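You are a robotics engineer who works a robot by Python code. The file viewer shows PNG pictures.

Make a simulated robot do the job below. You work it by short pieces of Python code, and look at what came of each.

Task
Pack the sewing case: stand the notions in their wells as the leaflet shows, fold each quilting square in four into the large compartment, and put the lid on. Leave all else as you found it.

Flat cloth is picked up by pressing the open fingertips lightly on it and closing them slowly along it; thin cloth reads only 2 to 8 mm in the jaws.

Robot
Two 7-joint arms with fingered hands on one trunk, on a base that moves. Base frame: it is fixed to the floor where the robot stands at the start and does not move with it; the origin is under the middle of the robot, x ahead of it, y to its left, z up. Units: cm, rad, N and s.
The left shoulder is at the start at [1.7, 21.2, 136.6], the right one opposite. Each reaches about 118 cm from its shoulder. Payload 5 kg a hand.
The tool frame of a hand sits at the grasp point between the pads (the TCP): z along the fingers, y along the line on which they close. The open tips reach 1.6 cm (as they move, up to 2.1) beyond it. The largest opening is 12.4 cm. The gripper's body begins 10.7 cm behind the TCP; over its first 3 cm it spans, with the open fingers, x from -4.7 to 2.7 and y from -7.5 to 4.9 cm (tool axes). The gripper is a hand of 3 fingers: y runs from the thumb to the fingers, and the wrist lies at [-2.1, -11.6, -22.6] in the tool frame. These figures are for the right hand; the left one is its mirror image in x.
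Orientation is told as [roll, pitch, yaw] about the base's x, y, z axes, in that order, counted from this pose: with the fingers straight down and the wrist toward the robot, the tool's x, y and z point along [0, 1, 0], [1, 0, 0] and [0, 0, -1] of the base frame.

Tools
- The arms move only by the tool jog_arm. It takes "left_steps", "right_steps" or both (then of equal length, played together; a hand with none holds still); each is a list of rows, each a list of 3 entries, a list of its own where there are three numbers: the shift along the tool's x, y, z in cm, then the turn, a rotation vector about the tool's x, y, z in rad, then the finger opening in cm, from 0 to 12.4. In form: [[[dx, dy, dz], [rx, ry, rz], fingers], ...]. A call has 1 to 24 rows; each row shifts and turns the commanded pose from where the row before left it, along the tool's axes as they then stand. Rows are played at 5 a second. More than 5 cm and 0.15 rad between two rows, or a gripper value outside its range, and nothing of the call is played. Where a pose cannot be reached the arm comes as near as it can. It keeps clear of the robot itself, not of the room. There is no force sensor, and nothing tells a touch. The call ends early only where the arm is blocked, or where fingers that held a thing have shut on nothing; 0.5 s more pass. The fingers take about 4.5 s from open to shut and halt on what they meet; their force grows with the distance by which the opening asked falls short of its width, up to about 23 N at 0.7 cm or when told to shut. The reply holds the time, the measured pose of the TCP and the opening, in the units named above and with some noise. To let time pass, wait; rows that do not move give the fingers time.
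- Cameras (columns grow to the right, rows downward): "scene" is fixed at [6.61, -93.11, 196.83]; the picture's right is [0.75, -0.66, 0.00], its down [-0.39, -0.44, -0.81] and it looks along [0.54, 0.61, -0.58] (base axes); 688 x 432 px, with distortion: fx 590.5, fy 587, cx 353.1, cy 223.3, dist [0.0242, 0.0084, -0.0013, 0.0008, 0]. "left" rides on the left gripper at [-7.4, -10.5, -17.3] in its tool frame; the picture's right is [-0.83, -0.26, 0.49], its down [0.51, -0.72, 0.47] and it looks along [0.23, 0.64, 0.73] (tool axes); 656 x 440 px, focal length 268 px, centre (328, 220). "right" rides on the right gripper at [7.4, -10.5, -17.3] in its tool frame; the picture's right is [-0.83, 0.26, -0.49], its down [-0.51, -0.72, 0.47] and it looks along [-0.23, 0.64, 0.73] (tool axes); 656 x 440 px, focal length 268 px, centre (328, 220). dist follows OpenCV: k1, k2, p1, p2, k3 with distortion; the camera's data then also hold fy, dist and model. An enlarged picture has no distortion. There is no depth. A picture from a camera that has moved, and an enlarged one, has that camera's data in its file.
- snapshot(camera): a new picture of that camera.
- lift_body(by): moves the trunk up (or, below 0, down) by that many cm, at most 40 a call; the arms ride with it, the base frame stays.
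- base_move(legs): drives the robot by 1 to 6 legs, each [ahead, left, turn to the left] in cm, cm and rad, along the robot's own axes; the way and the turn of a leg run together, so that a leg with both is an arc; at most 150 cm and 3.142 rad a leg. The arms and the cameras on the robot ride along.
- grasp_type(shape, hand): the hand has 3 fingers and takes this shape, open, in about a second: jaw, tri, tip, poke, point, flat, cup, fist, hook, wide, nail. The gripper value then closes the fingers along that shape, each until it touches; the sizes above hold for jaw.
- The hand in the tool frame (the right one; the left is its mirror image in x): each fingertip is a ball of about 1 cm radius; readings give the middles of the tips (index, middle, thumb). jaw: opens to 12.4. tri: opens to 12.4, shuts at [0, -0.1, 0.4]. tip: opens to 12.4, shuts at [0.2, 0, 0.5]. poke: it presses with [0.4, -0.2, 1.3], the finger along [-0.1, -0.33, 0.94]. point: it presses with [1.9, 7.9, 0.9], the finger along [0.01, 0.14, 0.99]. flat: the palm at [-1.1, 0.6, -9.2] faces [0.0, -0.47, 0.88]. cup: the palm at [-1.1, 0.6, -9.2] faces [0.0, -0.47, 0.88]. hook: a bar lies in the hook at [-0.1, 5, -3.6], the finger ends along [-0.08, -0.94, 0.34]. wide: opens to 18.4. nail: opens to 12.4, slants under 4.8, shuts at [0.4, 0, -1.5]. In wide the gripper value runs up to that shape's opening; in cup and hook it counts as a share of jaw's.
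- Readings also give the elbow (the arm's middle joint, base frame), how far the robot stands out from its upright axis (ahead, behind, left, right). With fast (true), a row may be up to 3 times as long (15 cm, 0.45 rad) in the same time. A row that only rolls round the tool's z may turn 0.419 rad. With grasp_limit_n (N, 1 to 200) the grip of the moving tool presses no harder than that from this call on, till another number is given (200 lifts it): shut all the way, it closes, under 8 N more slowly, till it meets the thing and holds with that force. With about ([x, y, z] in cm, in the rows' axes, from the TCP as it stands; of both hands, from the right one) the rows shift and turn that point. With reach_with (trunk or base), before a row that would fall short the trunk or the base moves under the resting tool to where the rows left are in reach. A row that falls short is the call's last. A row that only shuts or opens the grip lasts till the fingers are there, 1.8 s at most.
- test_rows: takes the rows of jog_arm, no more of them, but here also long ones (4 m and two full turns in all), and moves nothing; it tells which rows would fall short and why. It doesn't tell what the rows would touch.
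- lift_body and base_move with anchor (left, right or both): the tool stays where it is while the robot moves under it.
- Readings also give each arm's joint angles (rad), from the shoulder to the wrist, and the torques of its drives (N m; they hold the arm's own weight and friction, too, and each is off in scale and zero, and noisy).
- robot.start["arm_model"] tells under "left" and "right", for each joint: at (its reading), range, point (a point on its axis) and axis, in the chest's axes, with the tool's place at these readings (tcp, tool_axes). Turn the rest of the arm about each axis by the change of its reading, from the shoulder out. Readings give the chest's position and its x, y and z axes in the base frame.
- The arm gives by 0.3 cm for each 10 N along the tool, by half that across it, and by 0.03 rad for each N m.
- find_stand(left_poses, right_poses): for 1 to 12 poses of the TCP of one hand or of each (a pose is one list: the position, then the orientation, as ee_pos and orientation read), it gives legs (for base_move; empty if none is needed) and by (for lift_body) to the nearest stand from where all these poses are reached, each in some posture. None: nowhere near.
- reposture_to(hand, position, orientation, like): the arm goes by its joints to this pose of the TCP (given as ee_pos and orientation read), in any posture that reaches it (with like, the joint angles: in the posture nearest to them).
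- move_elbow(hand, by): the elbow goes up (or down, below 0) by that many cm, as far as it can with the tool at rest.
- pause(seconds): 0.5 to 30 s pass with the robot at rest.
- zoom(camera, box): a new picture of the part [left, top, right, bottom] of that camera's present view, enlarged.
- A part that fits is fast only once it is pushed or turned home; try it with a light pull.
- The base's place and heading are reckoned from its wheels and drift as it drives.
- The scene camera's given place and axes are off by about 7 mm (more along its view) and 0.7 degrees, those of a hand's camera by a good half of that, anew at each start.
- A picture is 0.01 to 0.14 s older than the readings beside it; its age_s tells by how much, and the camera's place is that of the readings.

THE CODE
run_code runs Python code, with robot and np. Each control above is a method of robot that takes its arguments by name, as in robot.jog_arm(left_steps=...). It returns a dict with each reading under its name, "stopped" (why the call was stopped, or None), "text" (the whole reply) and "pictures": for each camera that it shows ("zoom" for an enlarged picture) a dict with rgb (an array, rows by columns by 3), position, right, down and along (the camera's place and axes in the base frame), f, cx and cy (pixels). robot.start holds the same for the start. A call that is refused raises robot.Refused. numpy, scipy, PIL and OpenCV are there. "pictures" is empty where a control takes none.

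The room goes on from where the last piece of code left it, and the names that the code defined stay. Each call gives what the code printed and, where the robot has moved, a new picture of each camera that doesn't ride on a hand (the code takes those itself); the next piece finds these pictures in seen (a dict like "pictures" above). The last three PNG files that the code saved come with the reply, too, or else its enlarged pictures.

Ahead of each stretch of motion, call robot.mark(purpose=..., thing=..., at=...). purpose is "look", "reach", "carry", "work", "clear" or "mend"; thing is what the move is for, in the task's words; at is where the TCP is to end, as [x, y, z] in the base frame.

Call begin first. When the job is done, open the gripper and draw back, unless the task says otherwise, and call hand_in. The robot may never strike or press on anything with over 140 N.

Request:
begin()

```text
The code runs in /workdir/runs/start0.
t: 0.0
left_ee_pos: [52.47, 47.79, 92.55]
left_orientation: [-0.007, -0.003, -0.005]
left_opening: 12.35
left_shape: jaw
left_fingertips: [[-0.97, 7.04, 0.38], [1.65, 7.11, 0.54], [-0.02, -7.22, 0.25]]
left_joint angles: [0.229, 0.248, 0.531, 2.07, 0.487, -1.618, -0.319]
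left_joint torques: [12.57, 19.26, 4.62, 12.0, 0.68, 0.83, 0.04]
left_elbow: [6.99, 34.7, 90.9]
right_ee_pos: [68.31, -11.66, 95.95]
right_orientation: [0.002, 0.002, 0.009]
right_opening: 12.38
right_shape: jaw
right_fingertips: [[0.91, 7.13, 0.34], [-1.63, 7.2, 0.48], [0.0, -7.21, 0.21]]
right_joint angles: [0.579, 0.209, -0.332, 1.927, 0.119, -1.625, 0.375]
right_joint torques: [28.27, 1.72, 6.79, 18.64, 0.01, 1.23, 0.59]
right_elbow: [23.1, -29.99, 94.59]
trunk travel left (down, up): [-54.9, 1.5]
robot x, y, heading: [-0.17, 0.14, -0.001]
stands out: [78.0, 26.0, 55.0, 38.0]
chest position: [-0.32, -0.0, 136.96]
chest axes: [[0.9839, 0.0, -0.1788], [0.0, 1.0, 0.0], [0.1788, 0.0, 0.9839]]
at 0 s; pictures: scene
```

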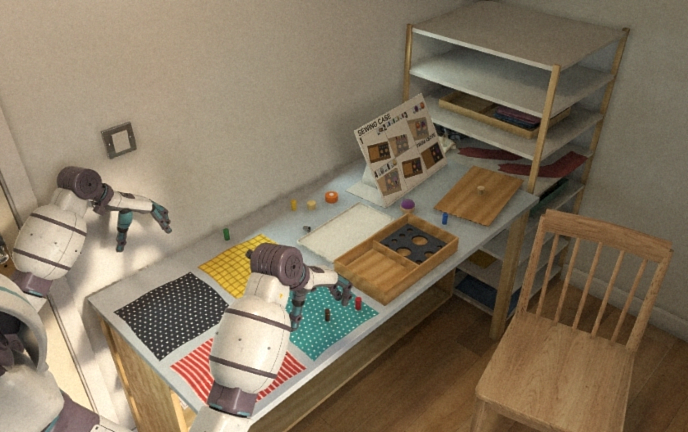

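```python
from PIL import Image
import json
def sv(p,name,scale=1):
    im=Image.fromarray(np.asarray(p['rgb']).astype('uint8'))
    if scale!=1: im=im.resize((int(im.width*scale),int(im.height*scale)),Image.LANCZOS)
    im.save(name)
print(robot.start.keys())
print(robot.start['arm_model'])
for k,v in robot.start['pictures']['scene'].items():
    if k!='rgb': print(k,v)
z=robot.zoom(camera='scene',box=[340,85,460,215])
print(z['text'])
for k,v in z['pictures']['zoom'].items():
    print(k, v if k!='rgb' else v.shape)
sv(z['pictures']['zoom'],'z1.png')
l=robot.snapshot(camera='left'); r=robot.snapshot(camera='right')
sv(l['pictures']['left'],'l.png',1.5); sv(r['pictures']['right'],'r.png',1.5)
```

```text
dict_keys(['stopped', 'text', 't', 'left_ee_pos', 'left_orientation', 'left_opening', 'left_shape', 'left_fingertips', 'left_joint angles', 'left_joint torques', 'left_elbow', 'right_ee_pos', 'right_orientation', 'right_opening', 'right_shape', 'right_fingertips', 'right_joint angles', 'right_joint torques', 'right_elbow', 'trunk travel left (down, up)', 'robot x, y, heading', 'stands out', 'chest position', 'chest axes', 'pictures', 'arm_model'])
{'left': {'at': [0.22934, 0.24784, 0.53041, 2.06961, 0.48695, -1.61775, -0.31905], 'range': [[-1.15192, 2.96706], [-0.40143, 2.56563], [-2.56563, 2.56563], [0.03491, 2.51327], [-2.86234, 2.86234], [-2.00713, 2.00713], [-3.00197, 3.00197]], 'point': [[2.0, 12.79, 0.0], [2.0, 21.17, 0.0], [5.16, 24.69, -13.55], [15.46, 34.67, -44.03], [26.13, 40.72, -36.14], [44.37, 50.12, -14.23], [48.43, 50.08, -17.94]], 'axis': [[0.0, -1.0, 0.0], [0.9738, 0.0, 0.2273], [-0.2203, -0.2454, 0.9441], [0.5407, -0.8362, -0.0912], [-0.6075, -0.3133, -0.7299], [0.2056, -0.9496, 0.2365], [-0.7378, 0.0083, 0.6749]], 'slides': [False, False, False, False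, False, False, False], 'tcp': [59.87, 47.78, -34.26], 'tool_axes': [[0.0065, 1.0, -0.0053], [0.9831, -0.0054, 0.1831], [0.1831, -0.0064, -0.9831]]}, 'right': {'at': [0.5798, 0.20944, -0.33091, 1.92737, 0.11851, -1.6242, 0.3749], 'range': [[-1.15192, 2.96706], [-0.40143, 2.56563], [-2.56563, 2.56563], [0.03491, 2.51327], [-2.86234, 2.86234], [-2.00713, 2.00713], [-3.00197, 3.00197]], 'point': [[2.0, -12.8, 0.0], [2.0, -21.17, 0.0], [9.69, -24.16, -11.74], [30.61, -29.98, -37.49], [41.78, -25.05, -29.51], [59.46, -13.92, -7.95], [63.5, -13.89, -11.68]], 'axis': [[0.0, -1.0, 0.0], [-0.8366, 0.0, -0.5479], [0.5359, -0.2079, -0.8183], [0.1641, -0.9251, 0.3426], [0.589, 0.3704, 0.7182], [0.2565, -0.9285, 0.2686], [0.7338, 0.0062, -0.6793]], 'slides': [False, False, False, False, False, False, False], 'tcp': [74.84, -11.66, -28.09], 'tool_axes': [[-0.0084, 1.0, 0.0002], [0.9841, 0.0082, 0.1773], [0.1773, 0.0016, -0.9842]]}}
position [  6.61 -93.11 196.83]
right [ 0.749  -0.6626  0.    ]
down [-0.3853 -0.4356 -0.8135]
along [ 0.539   0.6093 -0.5815]
f 590.5
cx 353.1
cy 223.3
fy 587.0
dist [ 0.0242  0.0084 -0.0013  0.0008  0.    ]
model radial
age_s 0.08
3.32 times; it has an f, cx and cy of its own
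position [  6.61 -93.11 196.83]
right [ 0.749  -0.6626  0.    ]
down [-0.3853 -0.4356 -0.8135]
along [ 0.539   0.6093 -0.5815]
f 1960.2
cx 188.4
cy 460.6
age_s 0.08
rgb (433, 688, 3)
at 0 s; pictures: z1.png, l.png, r.png
```

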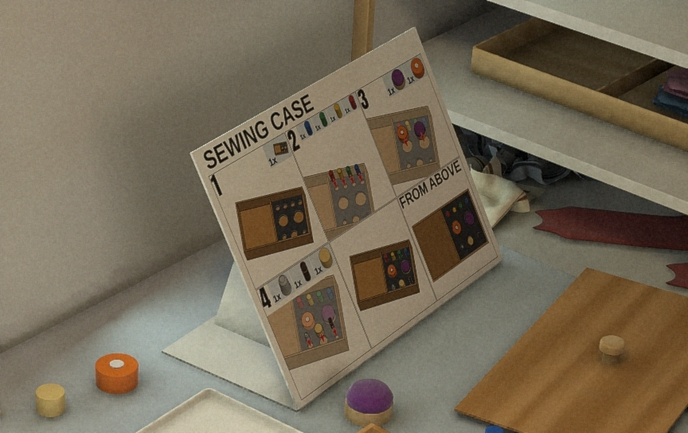

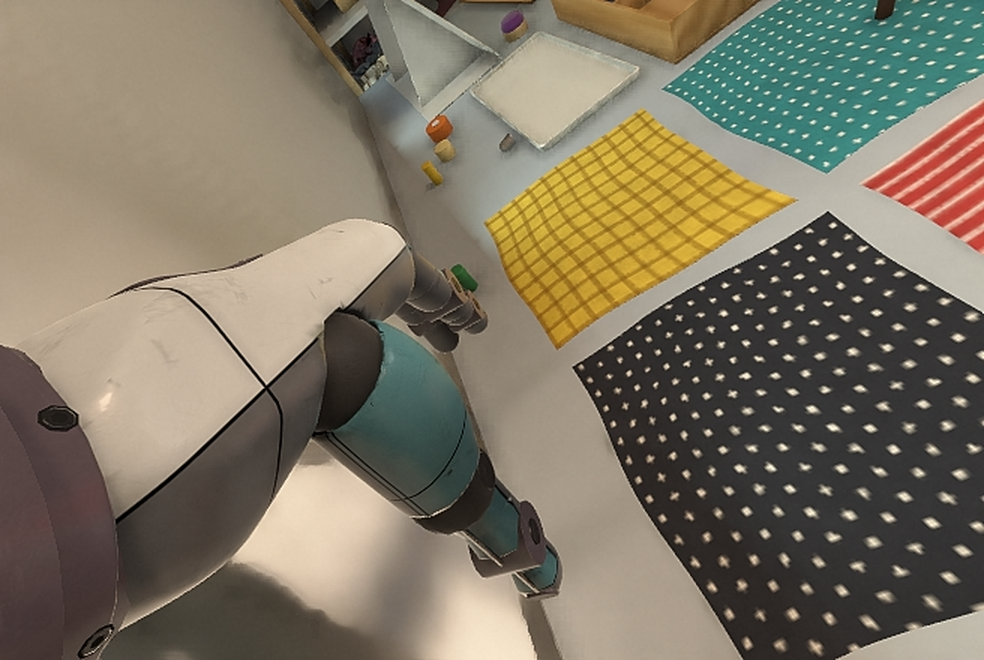

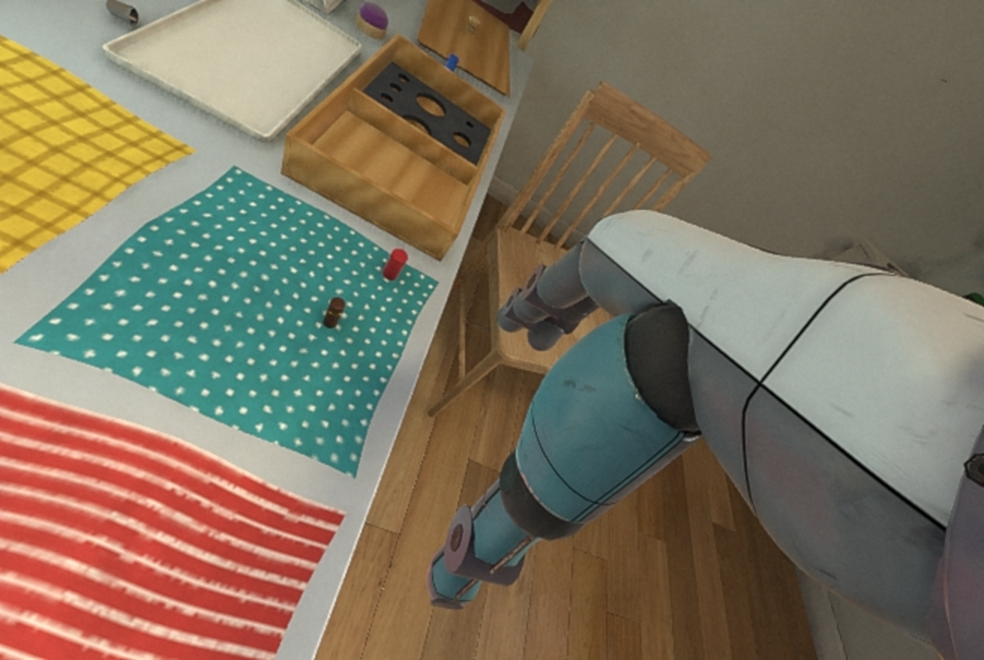

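```python
def zm(cam,box,name,scale=1.5):
    z=robot.zoom(camera=cam,box=box); p=z['pictures']['zoom']; sv(p,name,scale); return p
zm('scene',[355,95,445,152],'z1.png')
zm('scene',[355,135,455,205],'z2.png')
zm('scene',[400,130,460,175],'z3.png')
```

```text
at 0 s; pictures: z1.png, z2.png, z3.png
```

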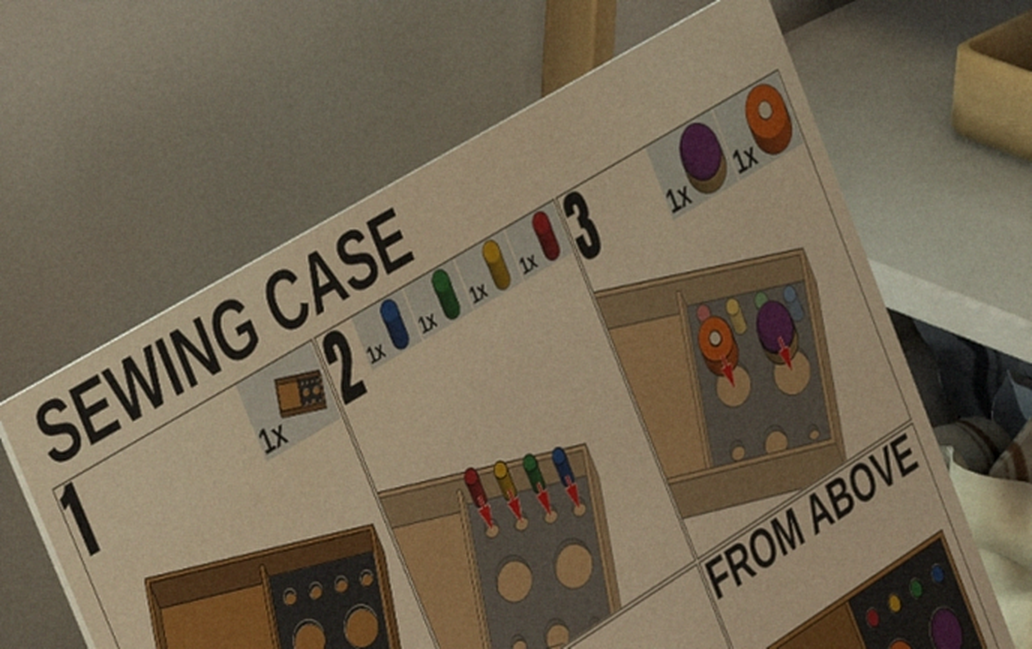

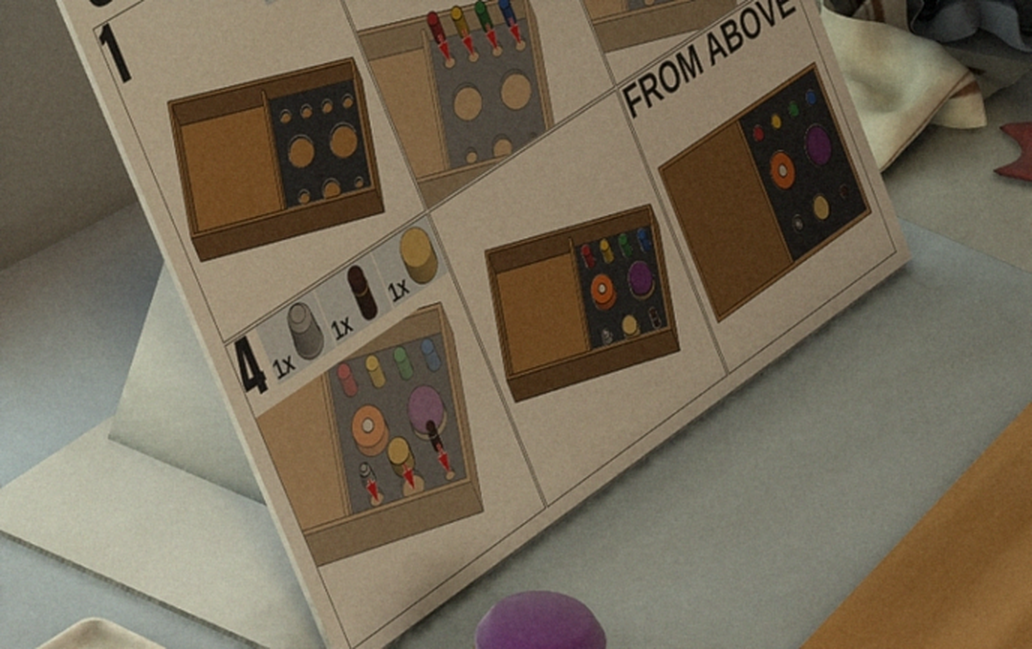

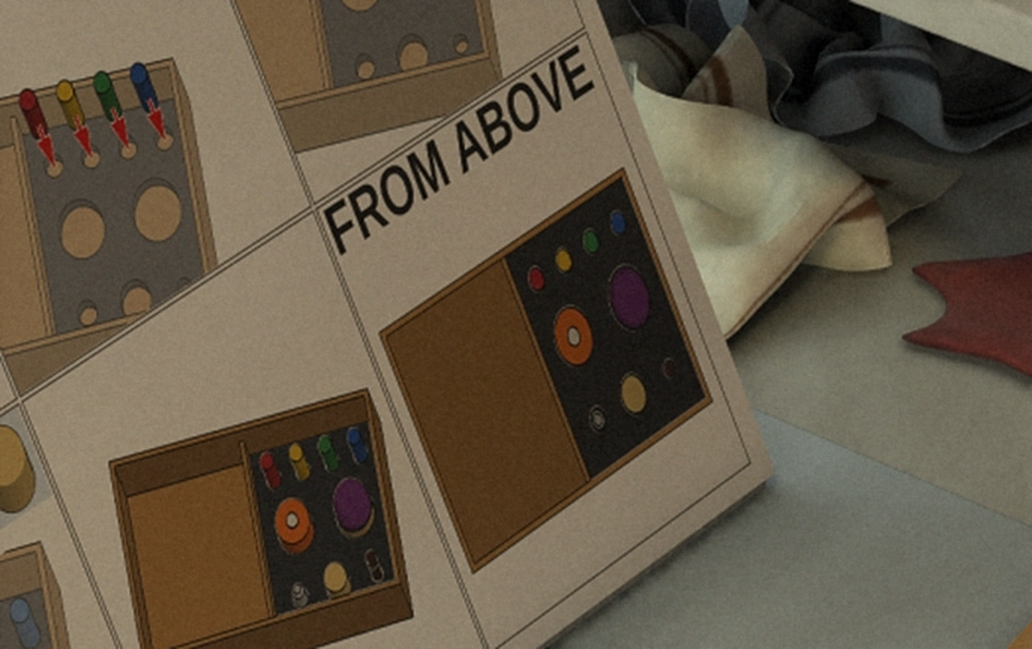

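```python
Z={}
Z['a']=zm('scene',[325,195,475,315],'z1.png')
Z['b']=zm('scene',[215,175,375,275],'z2.png')
Z['c']=zm('scene',[425,150,545,240],'z3.png')
```

```text
at 0 s; pictures: z1.png, z2.png, z3.png
```

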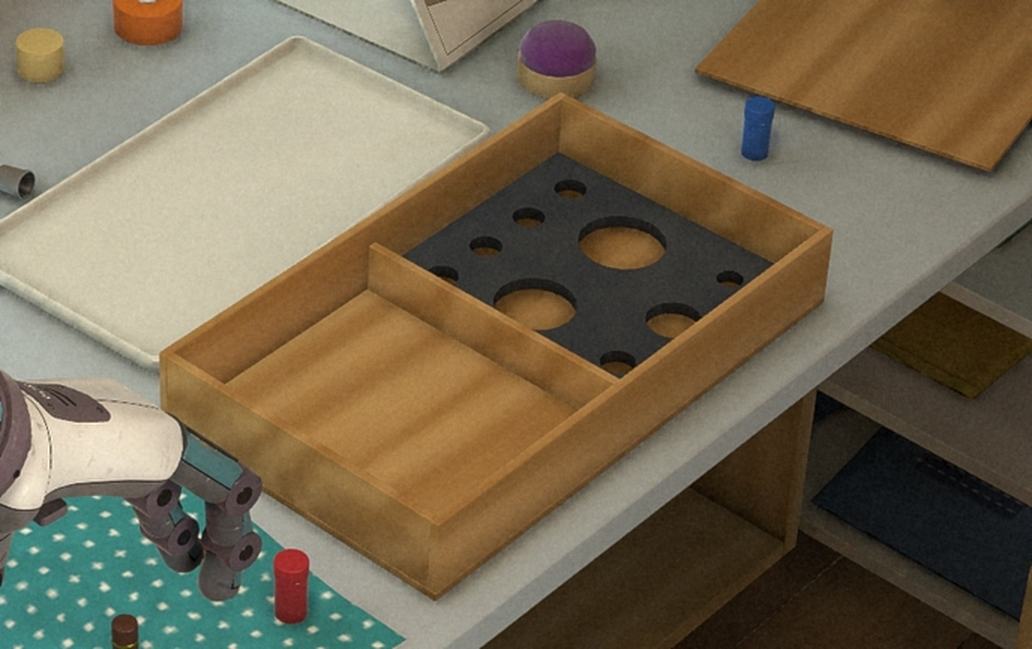

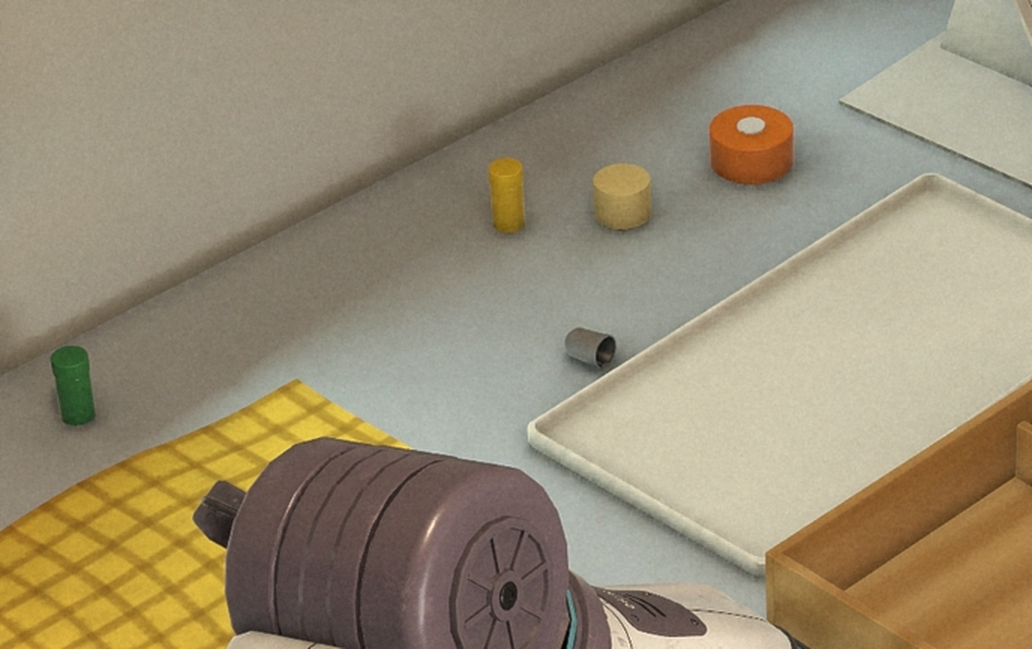

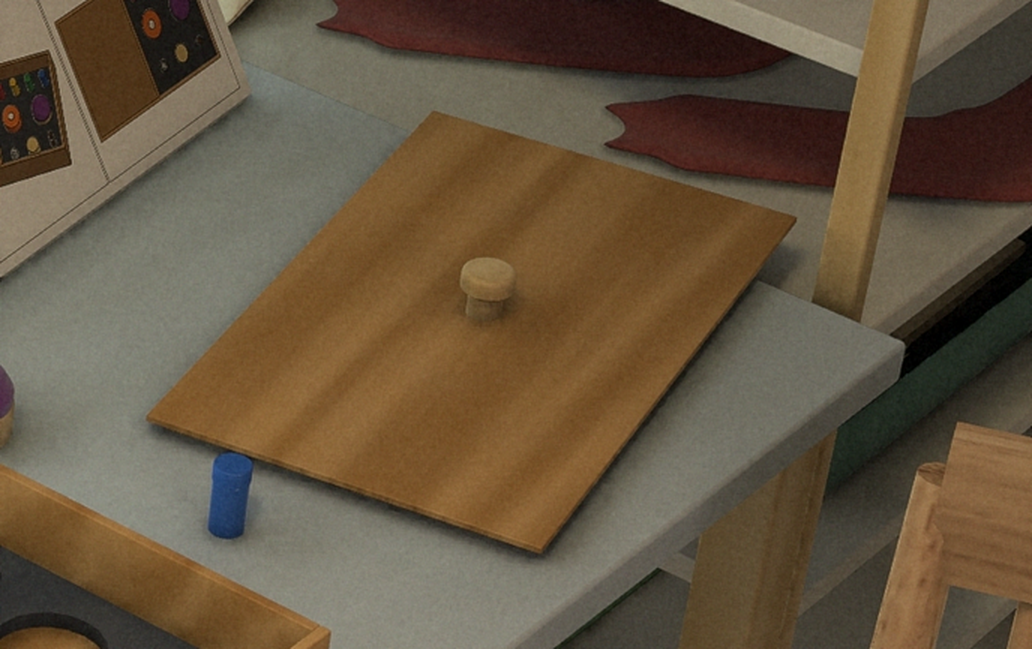

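```python
Z['d']=zm('scene',[80,225,400,432],'z1.png')
Z['e']=zm('scene',[280,270,390,370],'z2.png')
s=robot.snapshot(camera='scene')['pictures']['scene']; sv(s,'z3.png',2)
```

```text
at 0 s; pictures: z1.png, z2.png, z3.png
```

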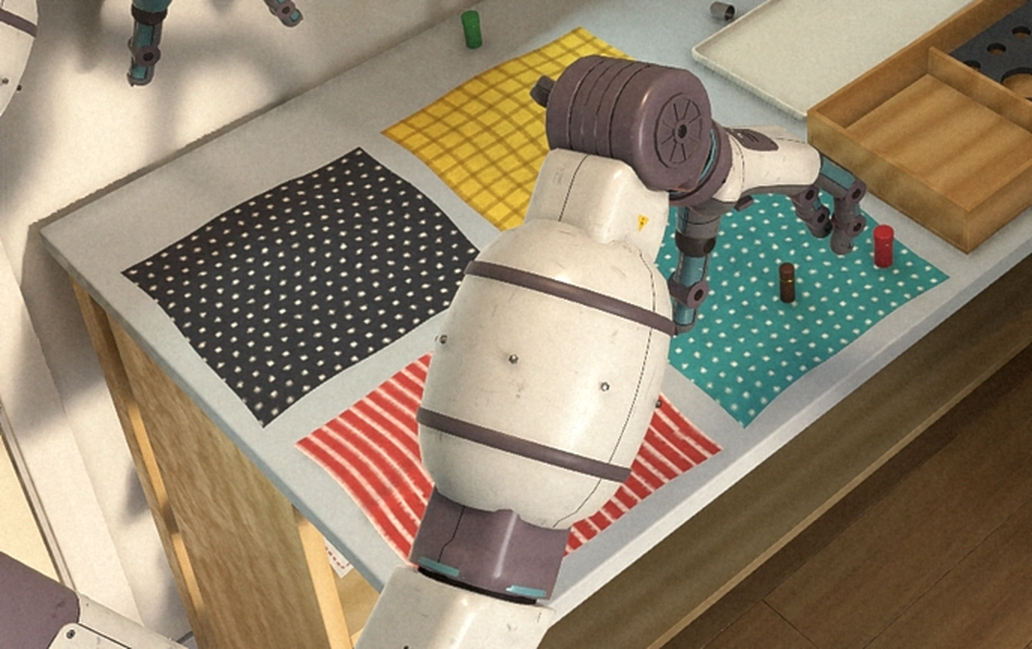

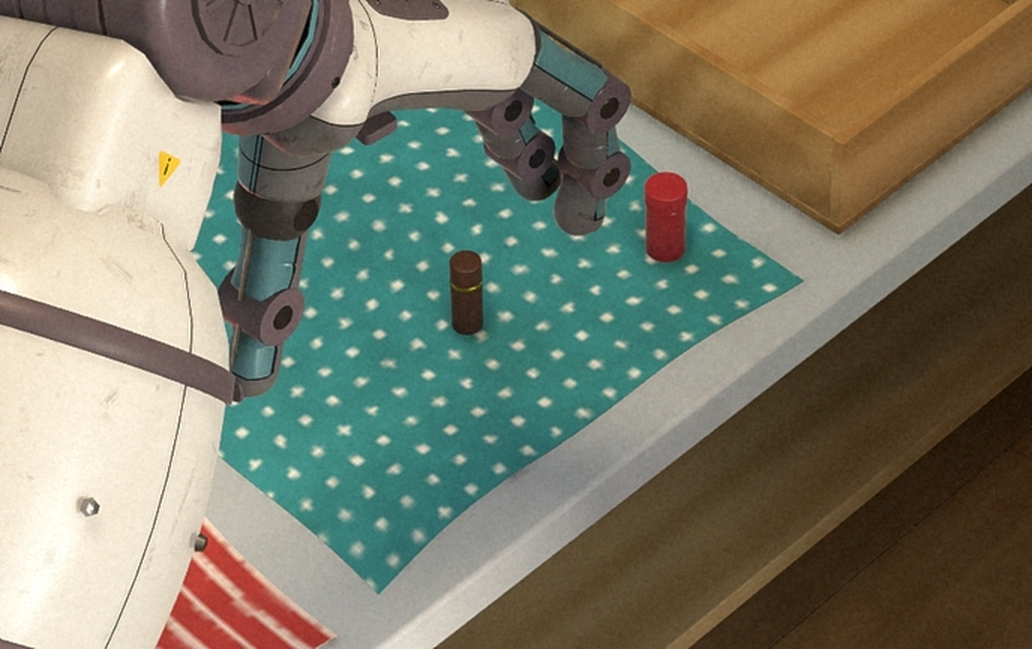

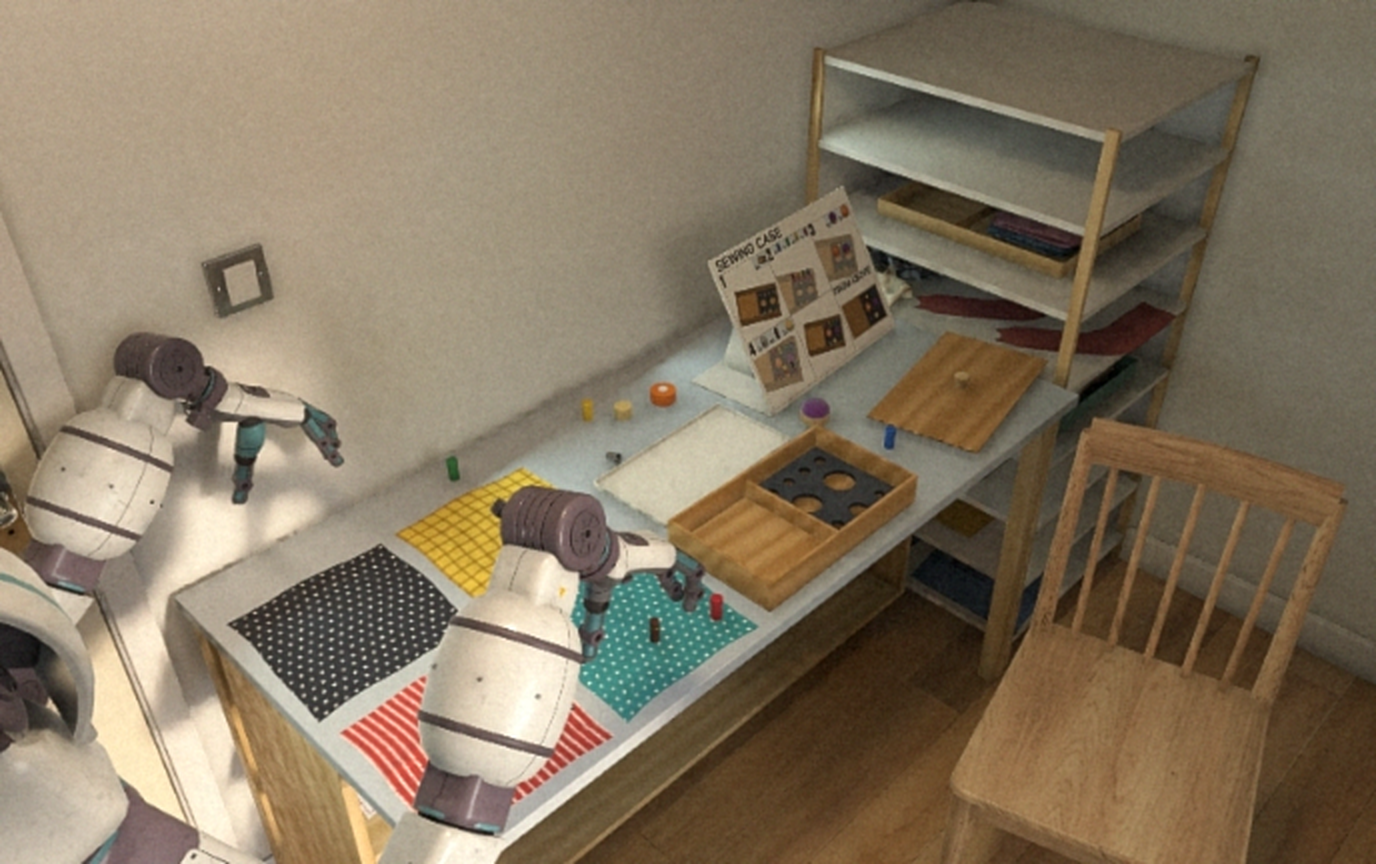

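```python
import cv2
from scipy.spatial.transform import Rotation as Rot
np.set_printoptions(precision=2,suppress=True,linewidth=150)
def camR(p):
    R=np.array([p['right'],p['down'],p['along']],float).T
    U,_,Vt=np.linalg.svd(R); return U@Vt
def ray(p,u,v):
    fx=p['f']; fy=p.get('fy',fx)
    if p.get('dist') is not None:
        K=np.array([[fx,0,p['cx']],[0,fy,p['cy']],[0,0,1]])
        x,y=cv2.undistortPoints(np.array([[[u,v]]],float),K,np.array(p['dist'],float))[0,0]
    else: x,y=(u-p['cx'])/fx,(v-p['cy'])/fy
    d=camR(p)@np.array([x,y,1.]); return np.array(p['position'],float),d/np.linalg.norm(d)
def onz(p,u,v,z):
    o,d=ray(p,u,v); return o+d*(z-o[2])/d[2]
def proj(p,X):
    X=np.atleast_2d(np.array(X,float)); c=(X-np.array(p['position']))@camR(p)
    x=c[:,0]/c[:,2]; y=c[:,1]/c[:,2]
    if p.get('dist') is not None:
        k1,k2,p1,p2,k3=p['dist']; r2=x*x+y*y; f=1+k1*r2+k2*r2**2+k3*r2**3
        x,y=x*f+2*p1*x*y+p2*(r2+2*x*x), y*f+p1*(r2+2*y*y)+2*p2*x*y
    uv=np.stack([x*p['f']+p['cx'],y*p.get('fy',p['f'])+p['cy']],1)
    uv[c[:,2]<=0]=-1e4
    return uv
def tri(obs):
    A=np.zeros((3,3));b=np.zeros(3);rs=[]
    for p,u,v in obs:
        o,d=ray(p,u,v);M=np.eye(3)-np.outer(d,d);A+=M;b+=M@o;rs.append((o,M))
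    X=np.linalg.solve(A,b); return X,[round(float(np.linalg.norm(M@(X-o))),2) for o,M in rs]
def ortho(p,z,x0,x1,y0,y1,s=8,grid=10,name=None):
    xs=np.arange(x0,x1,1/s); ys=np.arange(y1,y0,-1/s)
    X,Y=np.meshgrid(xs,ys); P=np.stack([X.ravel(),Y.ravel(),np.full(X.size,z)],1)
    uv=proj(p,P).astype('float32')
    im=cv2.remap(np.asarray(p['rgb']).astype('uint8'),uv[:,0].reshape(X.shape),uv[:,1].reshape(X.shape),cv2.INTER_CUBIC)
    im=np.ascontiguousarray(im)
    if grid:
        ov=im.copy()
        for x in np.arange(np.ceil(x0/grid)*grid,x1,grid):
            c=int(round((x-x0)*s)); cv2.line(ov,(c,0),(c,im.shape[0]),(0,255,255),1)
        for y in np.arange(np.ceil(y0/grid)*grid,y1,grid):
            c=int(round((y1-y)*s)); cv2.line(ov,(0,c),(im.shape[1],c),(0,255,255),1)
        im=cv2.addWeighted(im,.7,ov,.3,0)
        for x in np.arange(np.ceil(x0/grid)*grid,x1,grid):
            c=int(round((x-x0)*s)); cv2.putText(im,'%g'%x,(c+2,12),0,.4,(255,255,0),1)
        for y in np.arange(np.ceil(y0/grid)*grid,y1,grid):
            c=int(round((y1-y)*s)); cv2.putText(im,'%g'%y,(2,c-2),0,.4,(255,255,0),1)
    if name: Image.fromarray(im).save(name)
    return im
L0=l['pictures']['left'];R0=r['pictures']['right'];S0=s
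k=1/1.5
def o(p,u,v,sc=1.5): return (p,(u+.5)/sc-.5,(v+.5)/sc-.5)
print('teal FR',tri([o(Z['e'],803,281),o(R0,438,282)]))
print('teal FL',tri([o(Z['e'],380,594),o(R0,356,477)]))
print('red corner',tri([o(Z['e'],335,639),o(R0,345,513)]))
print('box FL bottom',tri([o(Z['e'],839,233),o(R0,441,260)]))
print('black BR',tri([o(Z['d'],360,147),o(L0,573,367)]))
print('yel BL',tri([o(Z['d'],382,132),o(L0,557,349)]))
print('yel BR',tri([o(Z['d'],580,27),o(L0,485,222)]))
print('teal BL',tri([o(L0,827,172),o(R0,16,342)]))
print('teal BR',tri([o(L0,663,89),o(R0,235,166)]))
print('yel FR',tri([o(L0,643,110),o(R0,193,151)]))
```

```text
teal FR (array([92.36, -6.9 , 77.38]), [0.89, 0.89])
teal FL (array([67.33, -8.83, 78.6 ]), [0.26, 0.26])
red corner (array([64.65, -9.35, 78.49]), [0.24, 0.24])
box FL bottom (array([95.69, -5.86, 77.47]), [0.84, 0.84])
black BR (array([61.1 , 44.32, 78.63]), [0.37, 0.37])
yel BL (array([63.83, 44.95, 78.52]), [0.47, 0.47])
yel BR (array([88.61, 46.47, 77.91]), [0.88, 0.88])
teal BL (array([66.63, 16.62, 75.91]), [0.41, 0.41])
teal BR (array([91.3 , 18.07, 76.06]), [0.26, 0.26])
yel FR (array([89.93, 21.63, 76.12]), [0.25, 0.25])
at 0 s; pictures: none, as the robot has not moved
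```

```python
full=robot.zoom(camera='scene',box=[80,130,550,432])['pictures']['zoom']
ortho(full,77,20,200,-40,70,s=7,name='z1.png')
ortho(R0,77,30,170,-30,60,s=7,name='z2.png')
ortho(L0,77,20,160,-20,70,s=7,name='z3.png');
```

```text
at 0 s; pictures: z1.png, z2.png, z3.png
```

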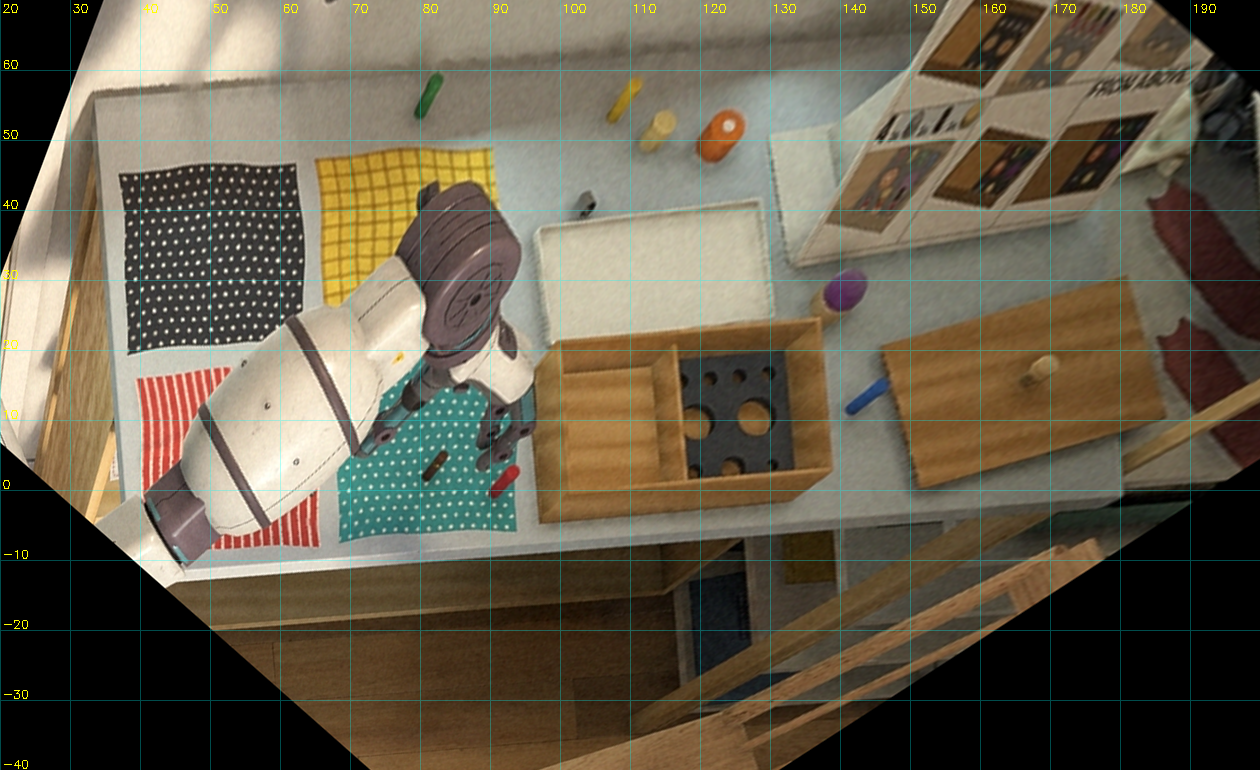

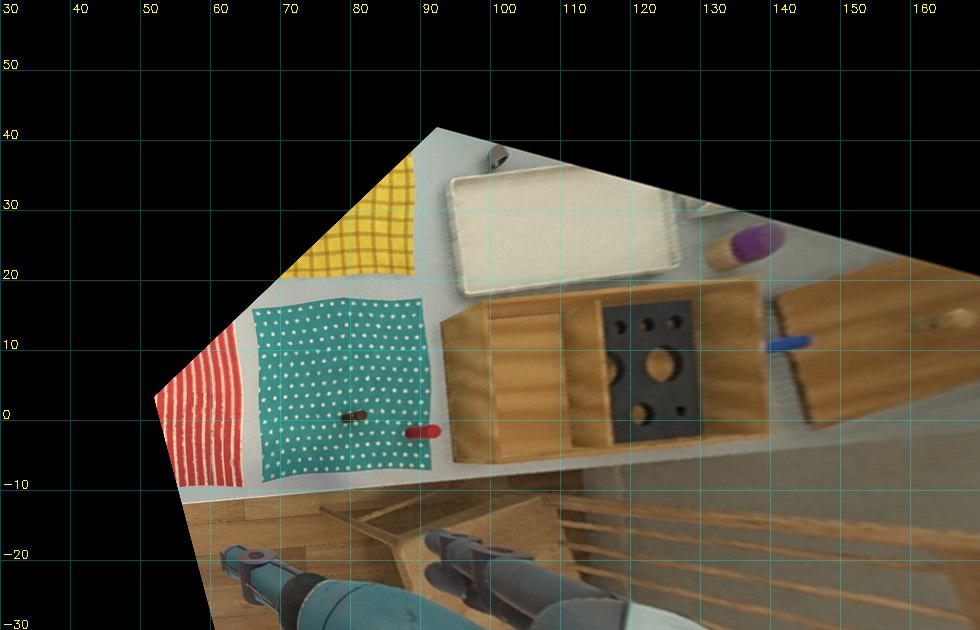

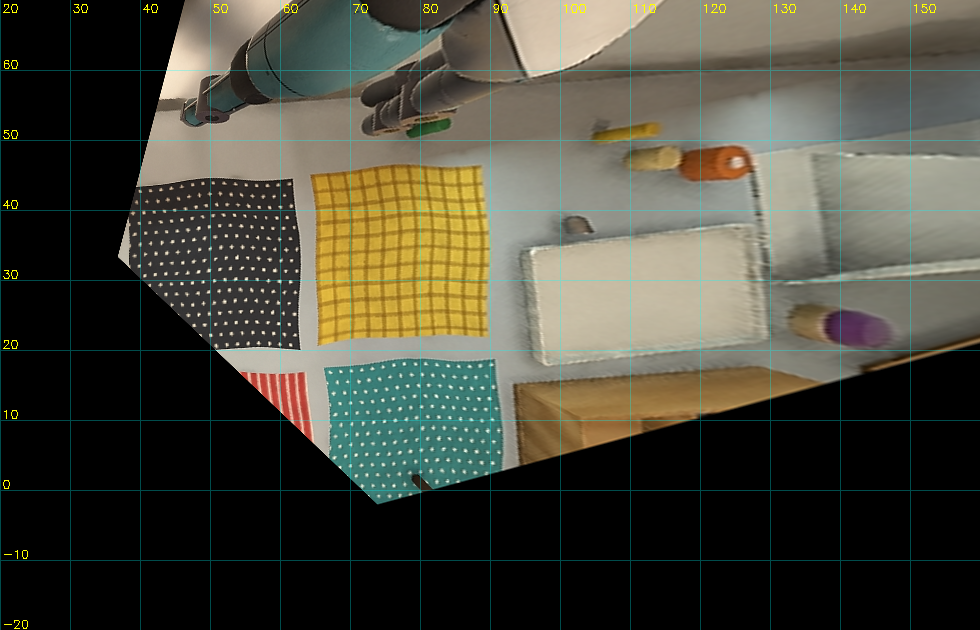

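```python
c=zm('scene',[440,200,688,432],'z1.png')
c2=zm('right',[240,30,520,310],'z2.png')
c3=zm('scene',[0,130,260,432],'z3.png')
for k in ['position','f','cx','cy']: print(c[k],c2[k])
```

```text
[  6.61 -93.11 196.83] [ 57.75  -4.48 113.31]
1098.7 421.4
27.4 246.3
43.5 298.6
at 0 s; pictures: z1.png, z2.png, z3.png
```

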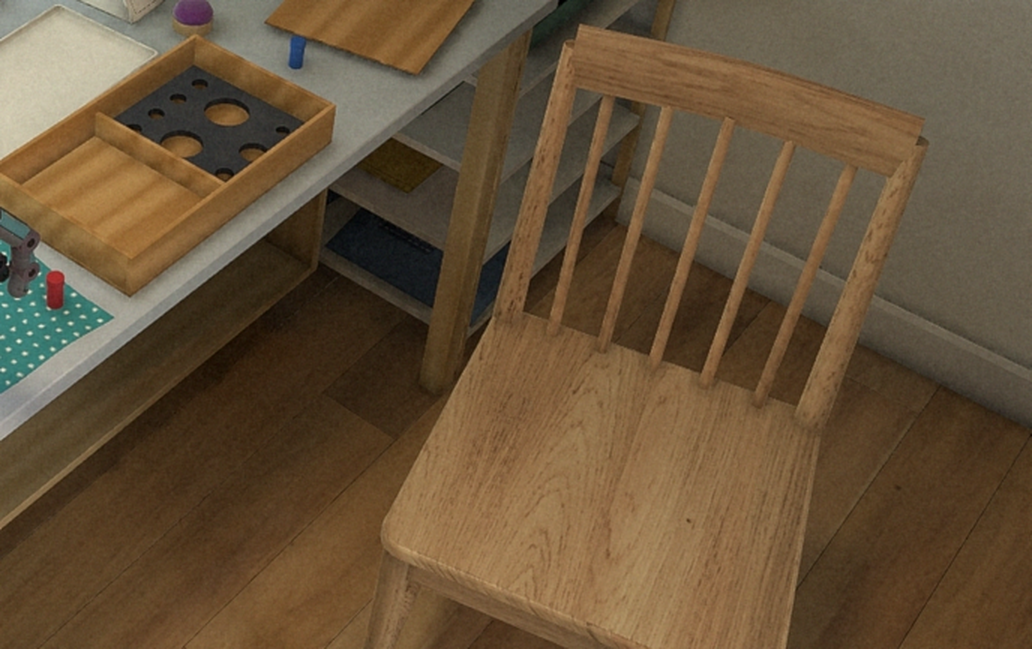

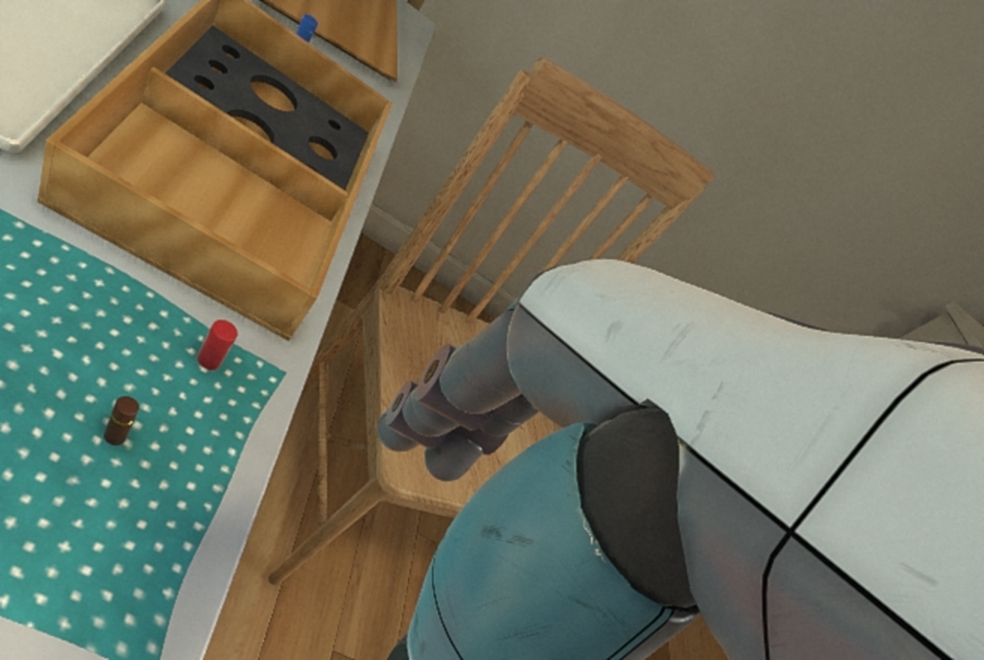

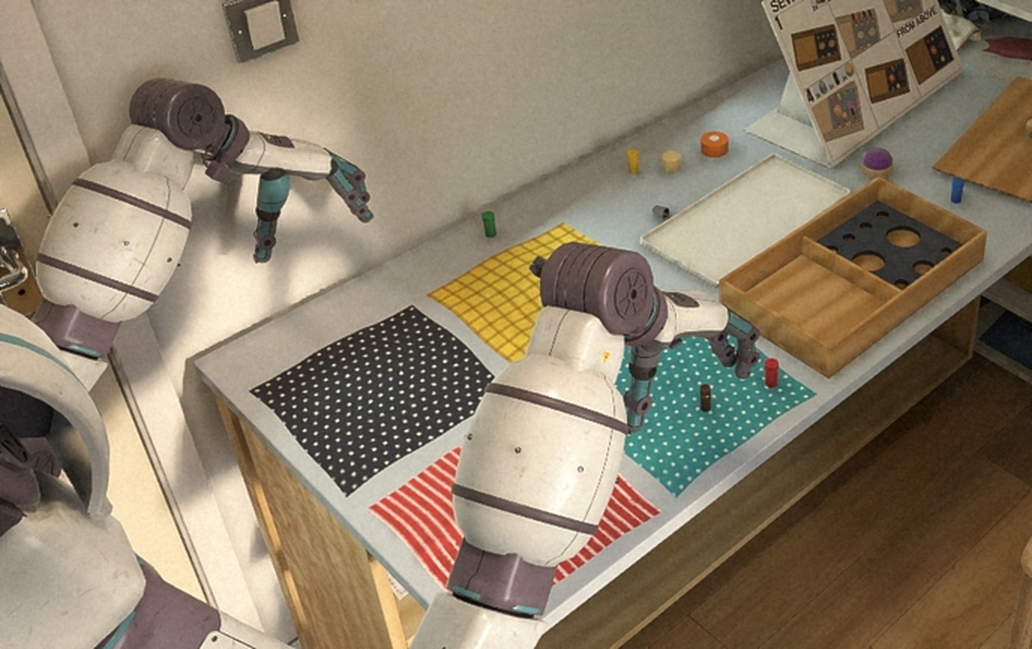

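```python
print('chair top near table',tri([o(c,580,25),o(c2,543,58)]))
print('chair top far',tri([o(c,923,120),o(c2,712,175)]))
print('seat back corner',tri([o(c,495,318),o(c2,378,288)]))
print('seat front corner',tri([o(c,385,540),o(c2,380,485)]))
print('leg foot',onz(*o(c2,274,580),0))
for z in (45,):
    print([onz(*o(c,u,v),z) for u,v in [(385,540),(495,318),(822,432),(790,640)]])
print('table leg',onz(*o(c,432,392),0), 'wall',onz(*o(c,620,220),0),onz(*o(c,1030,450),0))
print('under', onz(*o(c,318,268),0), onz(*o(c,0,525),0))
ortho(S0,0,-20,260,-140,100,s=4,name='z1.png',grid=20)
ortho(R0,0,-20,260,-200,40,s=4,name='z2.png',grid=20);
print(robot.find_stand(right_poses=[[114,12,85,0,0,1.64],[165,15,82,0,0,1.64],[105,52,80,0,0,1.64]]))
```

```text
chair top near table (array([159.63, -15.81,  87.27]), [1.27, 1.27])
chair top far (array([171.82, -50.77,  86.99]), [1.35, 1.35])
seat back corner (array([152.91, -16.34,  44.7 ]), [1.16, 1.16])
seat front corner (array([114.05, -29.1 ,  44.87]), [1.14, 1.14])
leg foot [114.08 -30.38   0.  ]
[array([115.35, -28.76,  45.  ]), array([154.14, -15.67,  45.  ]), array([167.53, -53.56,  45.  ]), array([137.35, -65.65,  45.  ])]
table leg [176.28   3.88   0.  ] wall [235.78   7.38   0.  ] [235.88 -64.98   0.  ]
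under [184.93  35.29   0.  ] [107.12  29.73   0.  ]
{'stopped': None, 'text': 'legs: [[75.0, -15.0, 0.0], [0.0, 0.0, 0.524]]\nby: -40.0', 'legs': [[75.0, -15.0, 0.0], [0.0, 0.0, 0.524]], 'by': -40.0, 'pictures': {}}
at 0 s; pictures: scene, z1.png, z2.png
```

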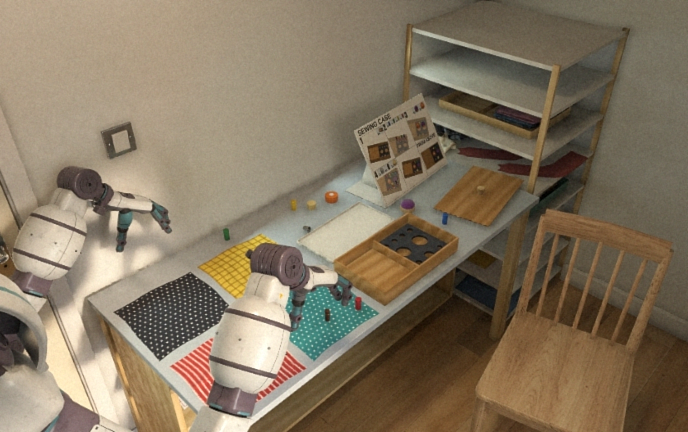

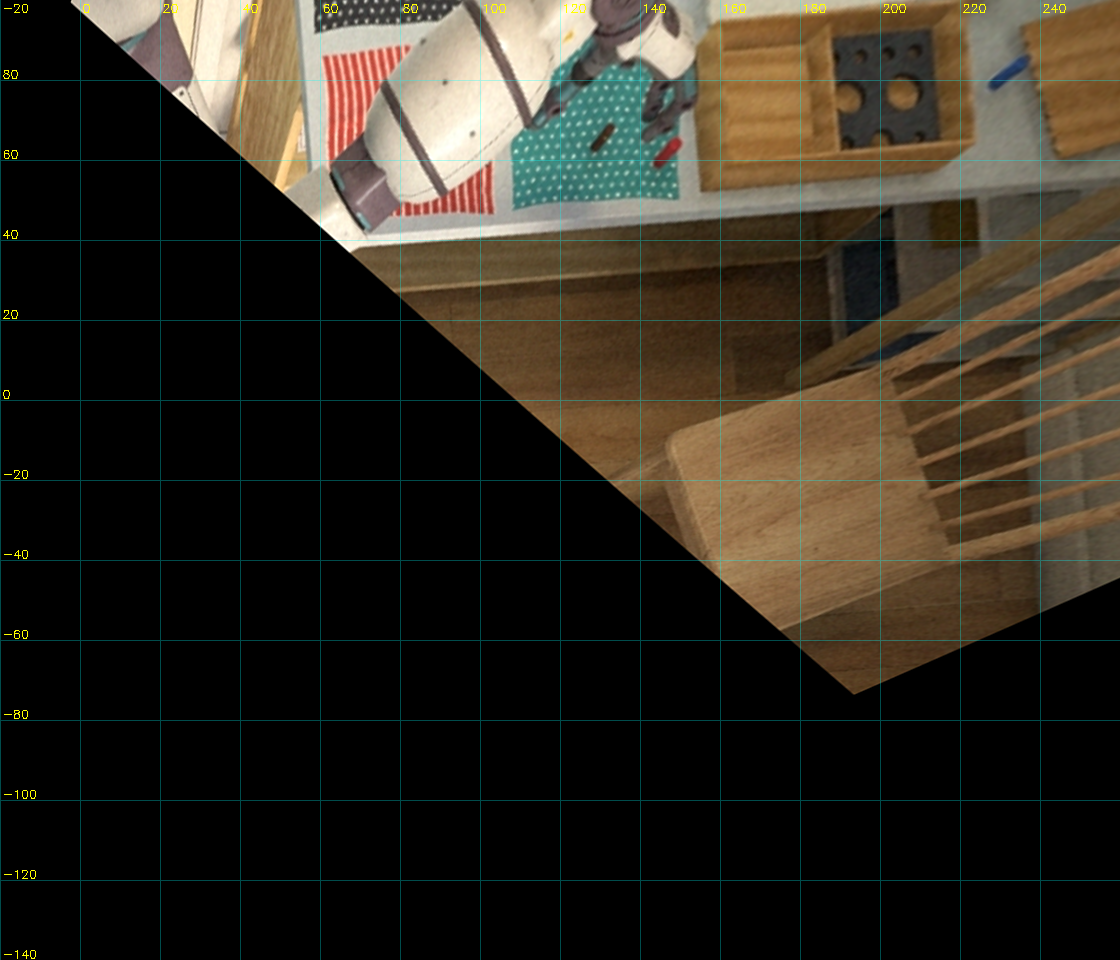

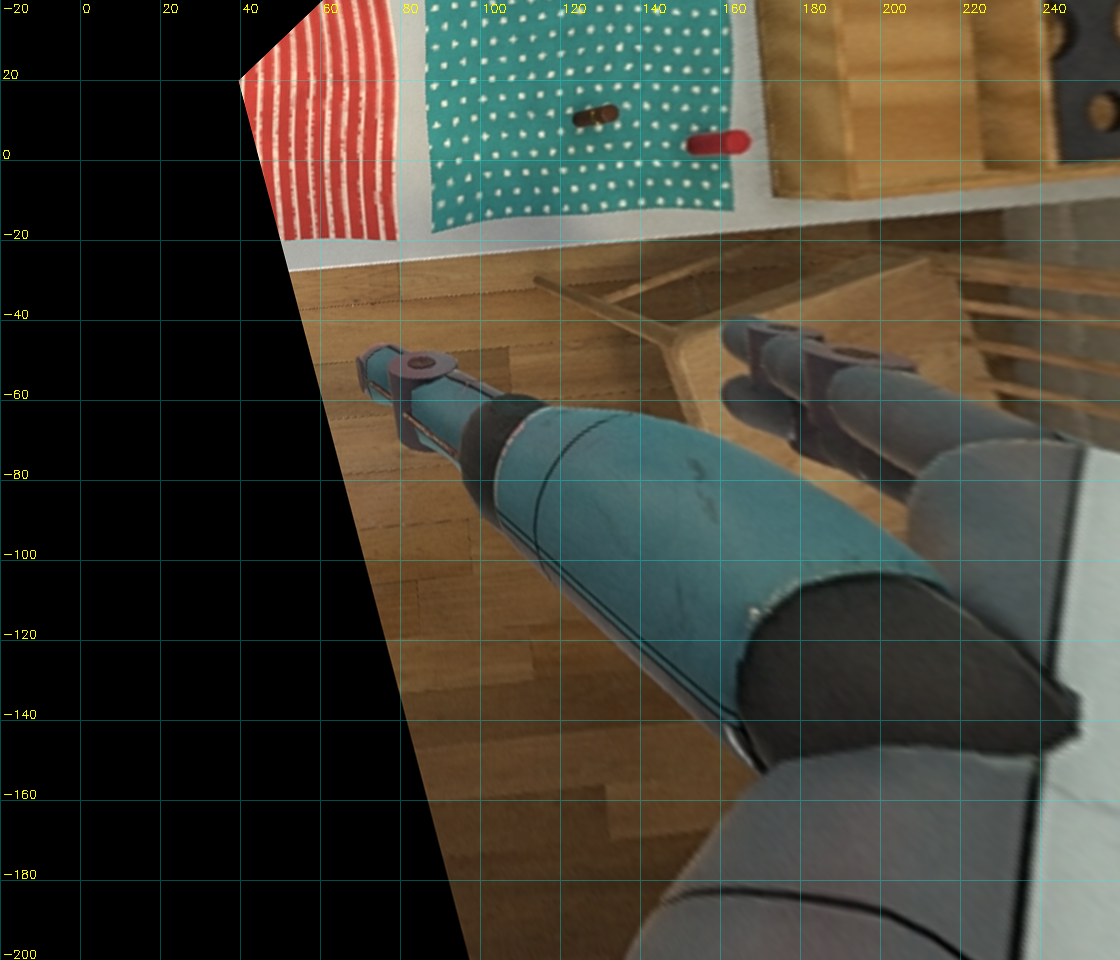

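```python
Z['w']=zm('scene',[365,205,470,275],'z1.png',2)
Z['rw']=zm('right',[230,10,350,130],'z2.png',2)
Z['n']=zm('scene',[280,180,350,245],'z3.png',2)
```

```text
at 0 s; pictures: z1.png, z2.png, z3.png
```

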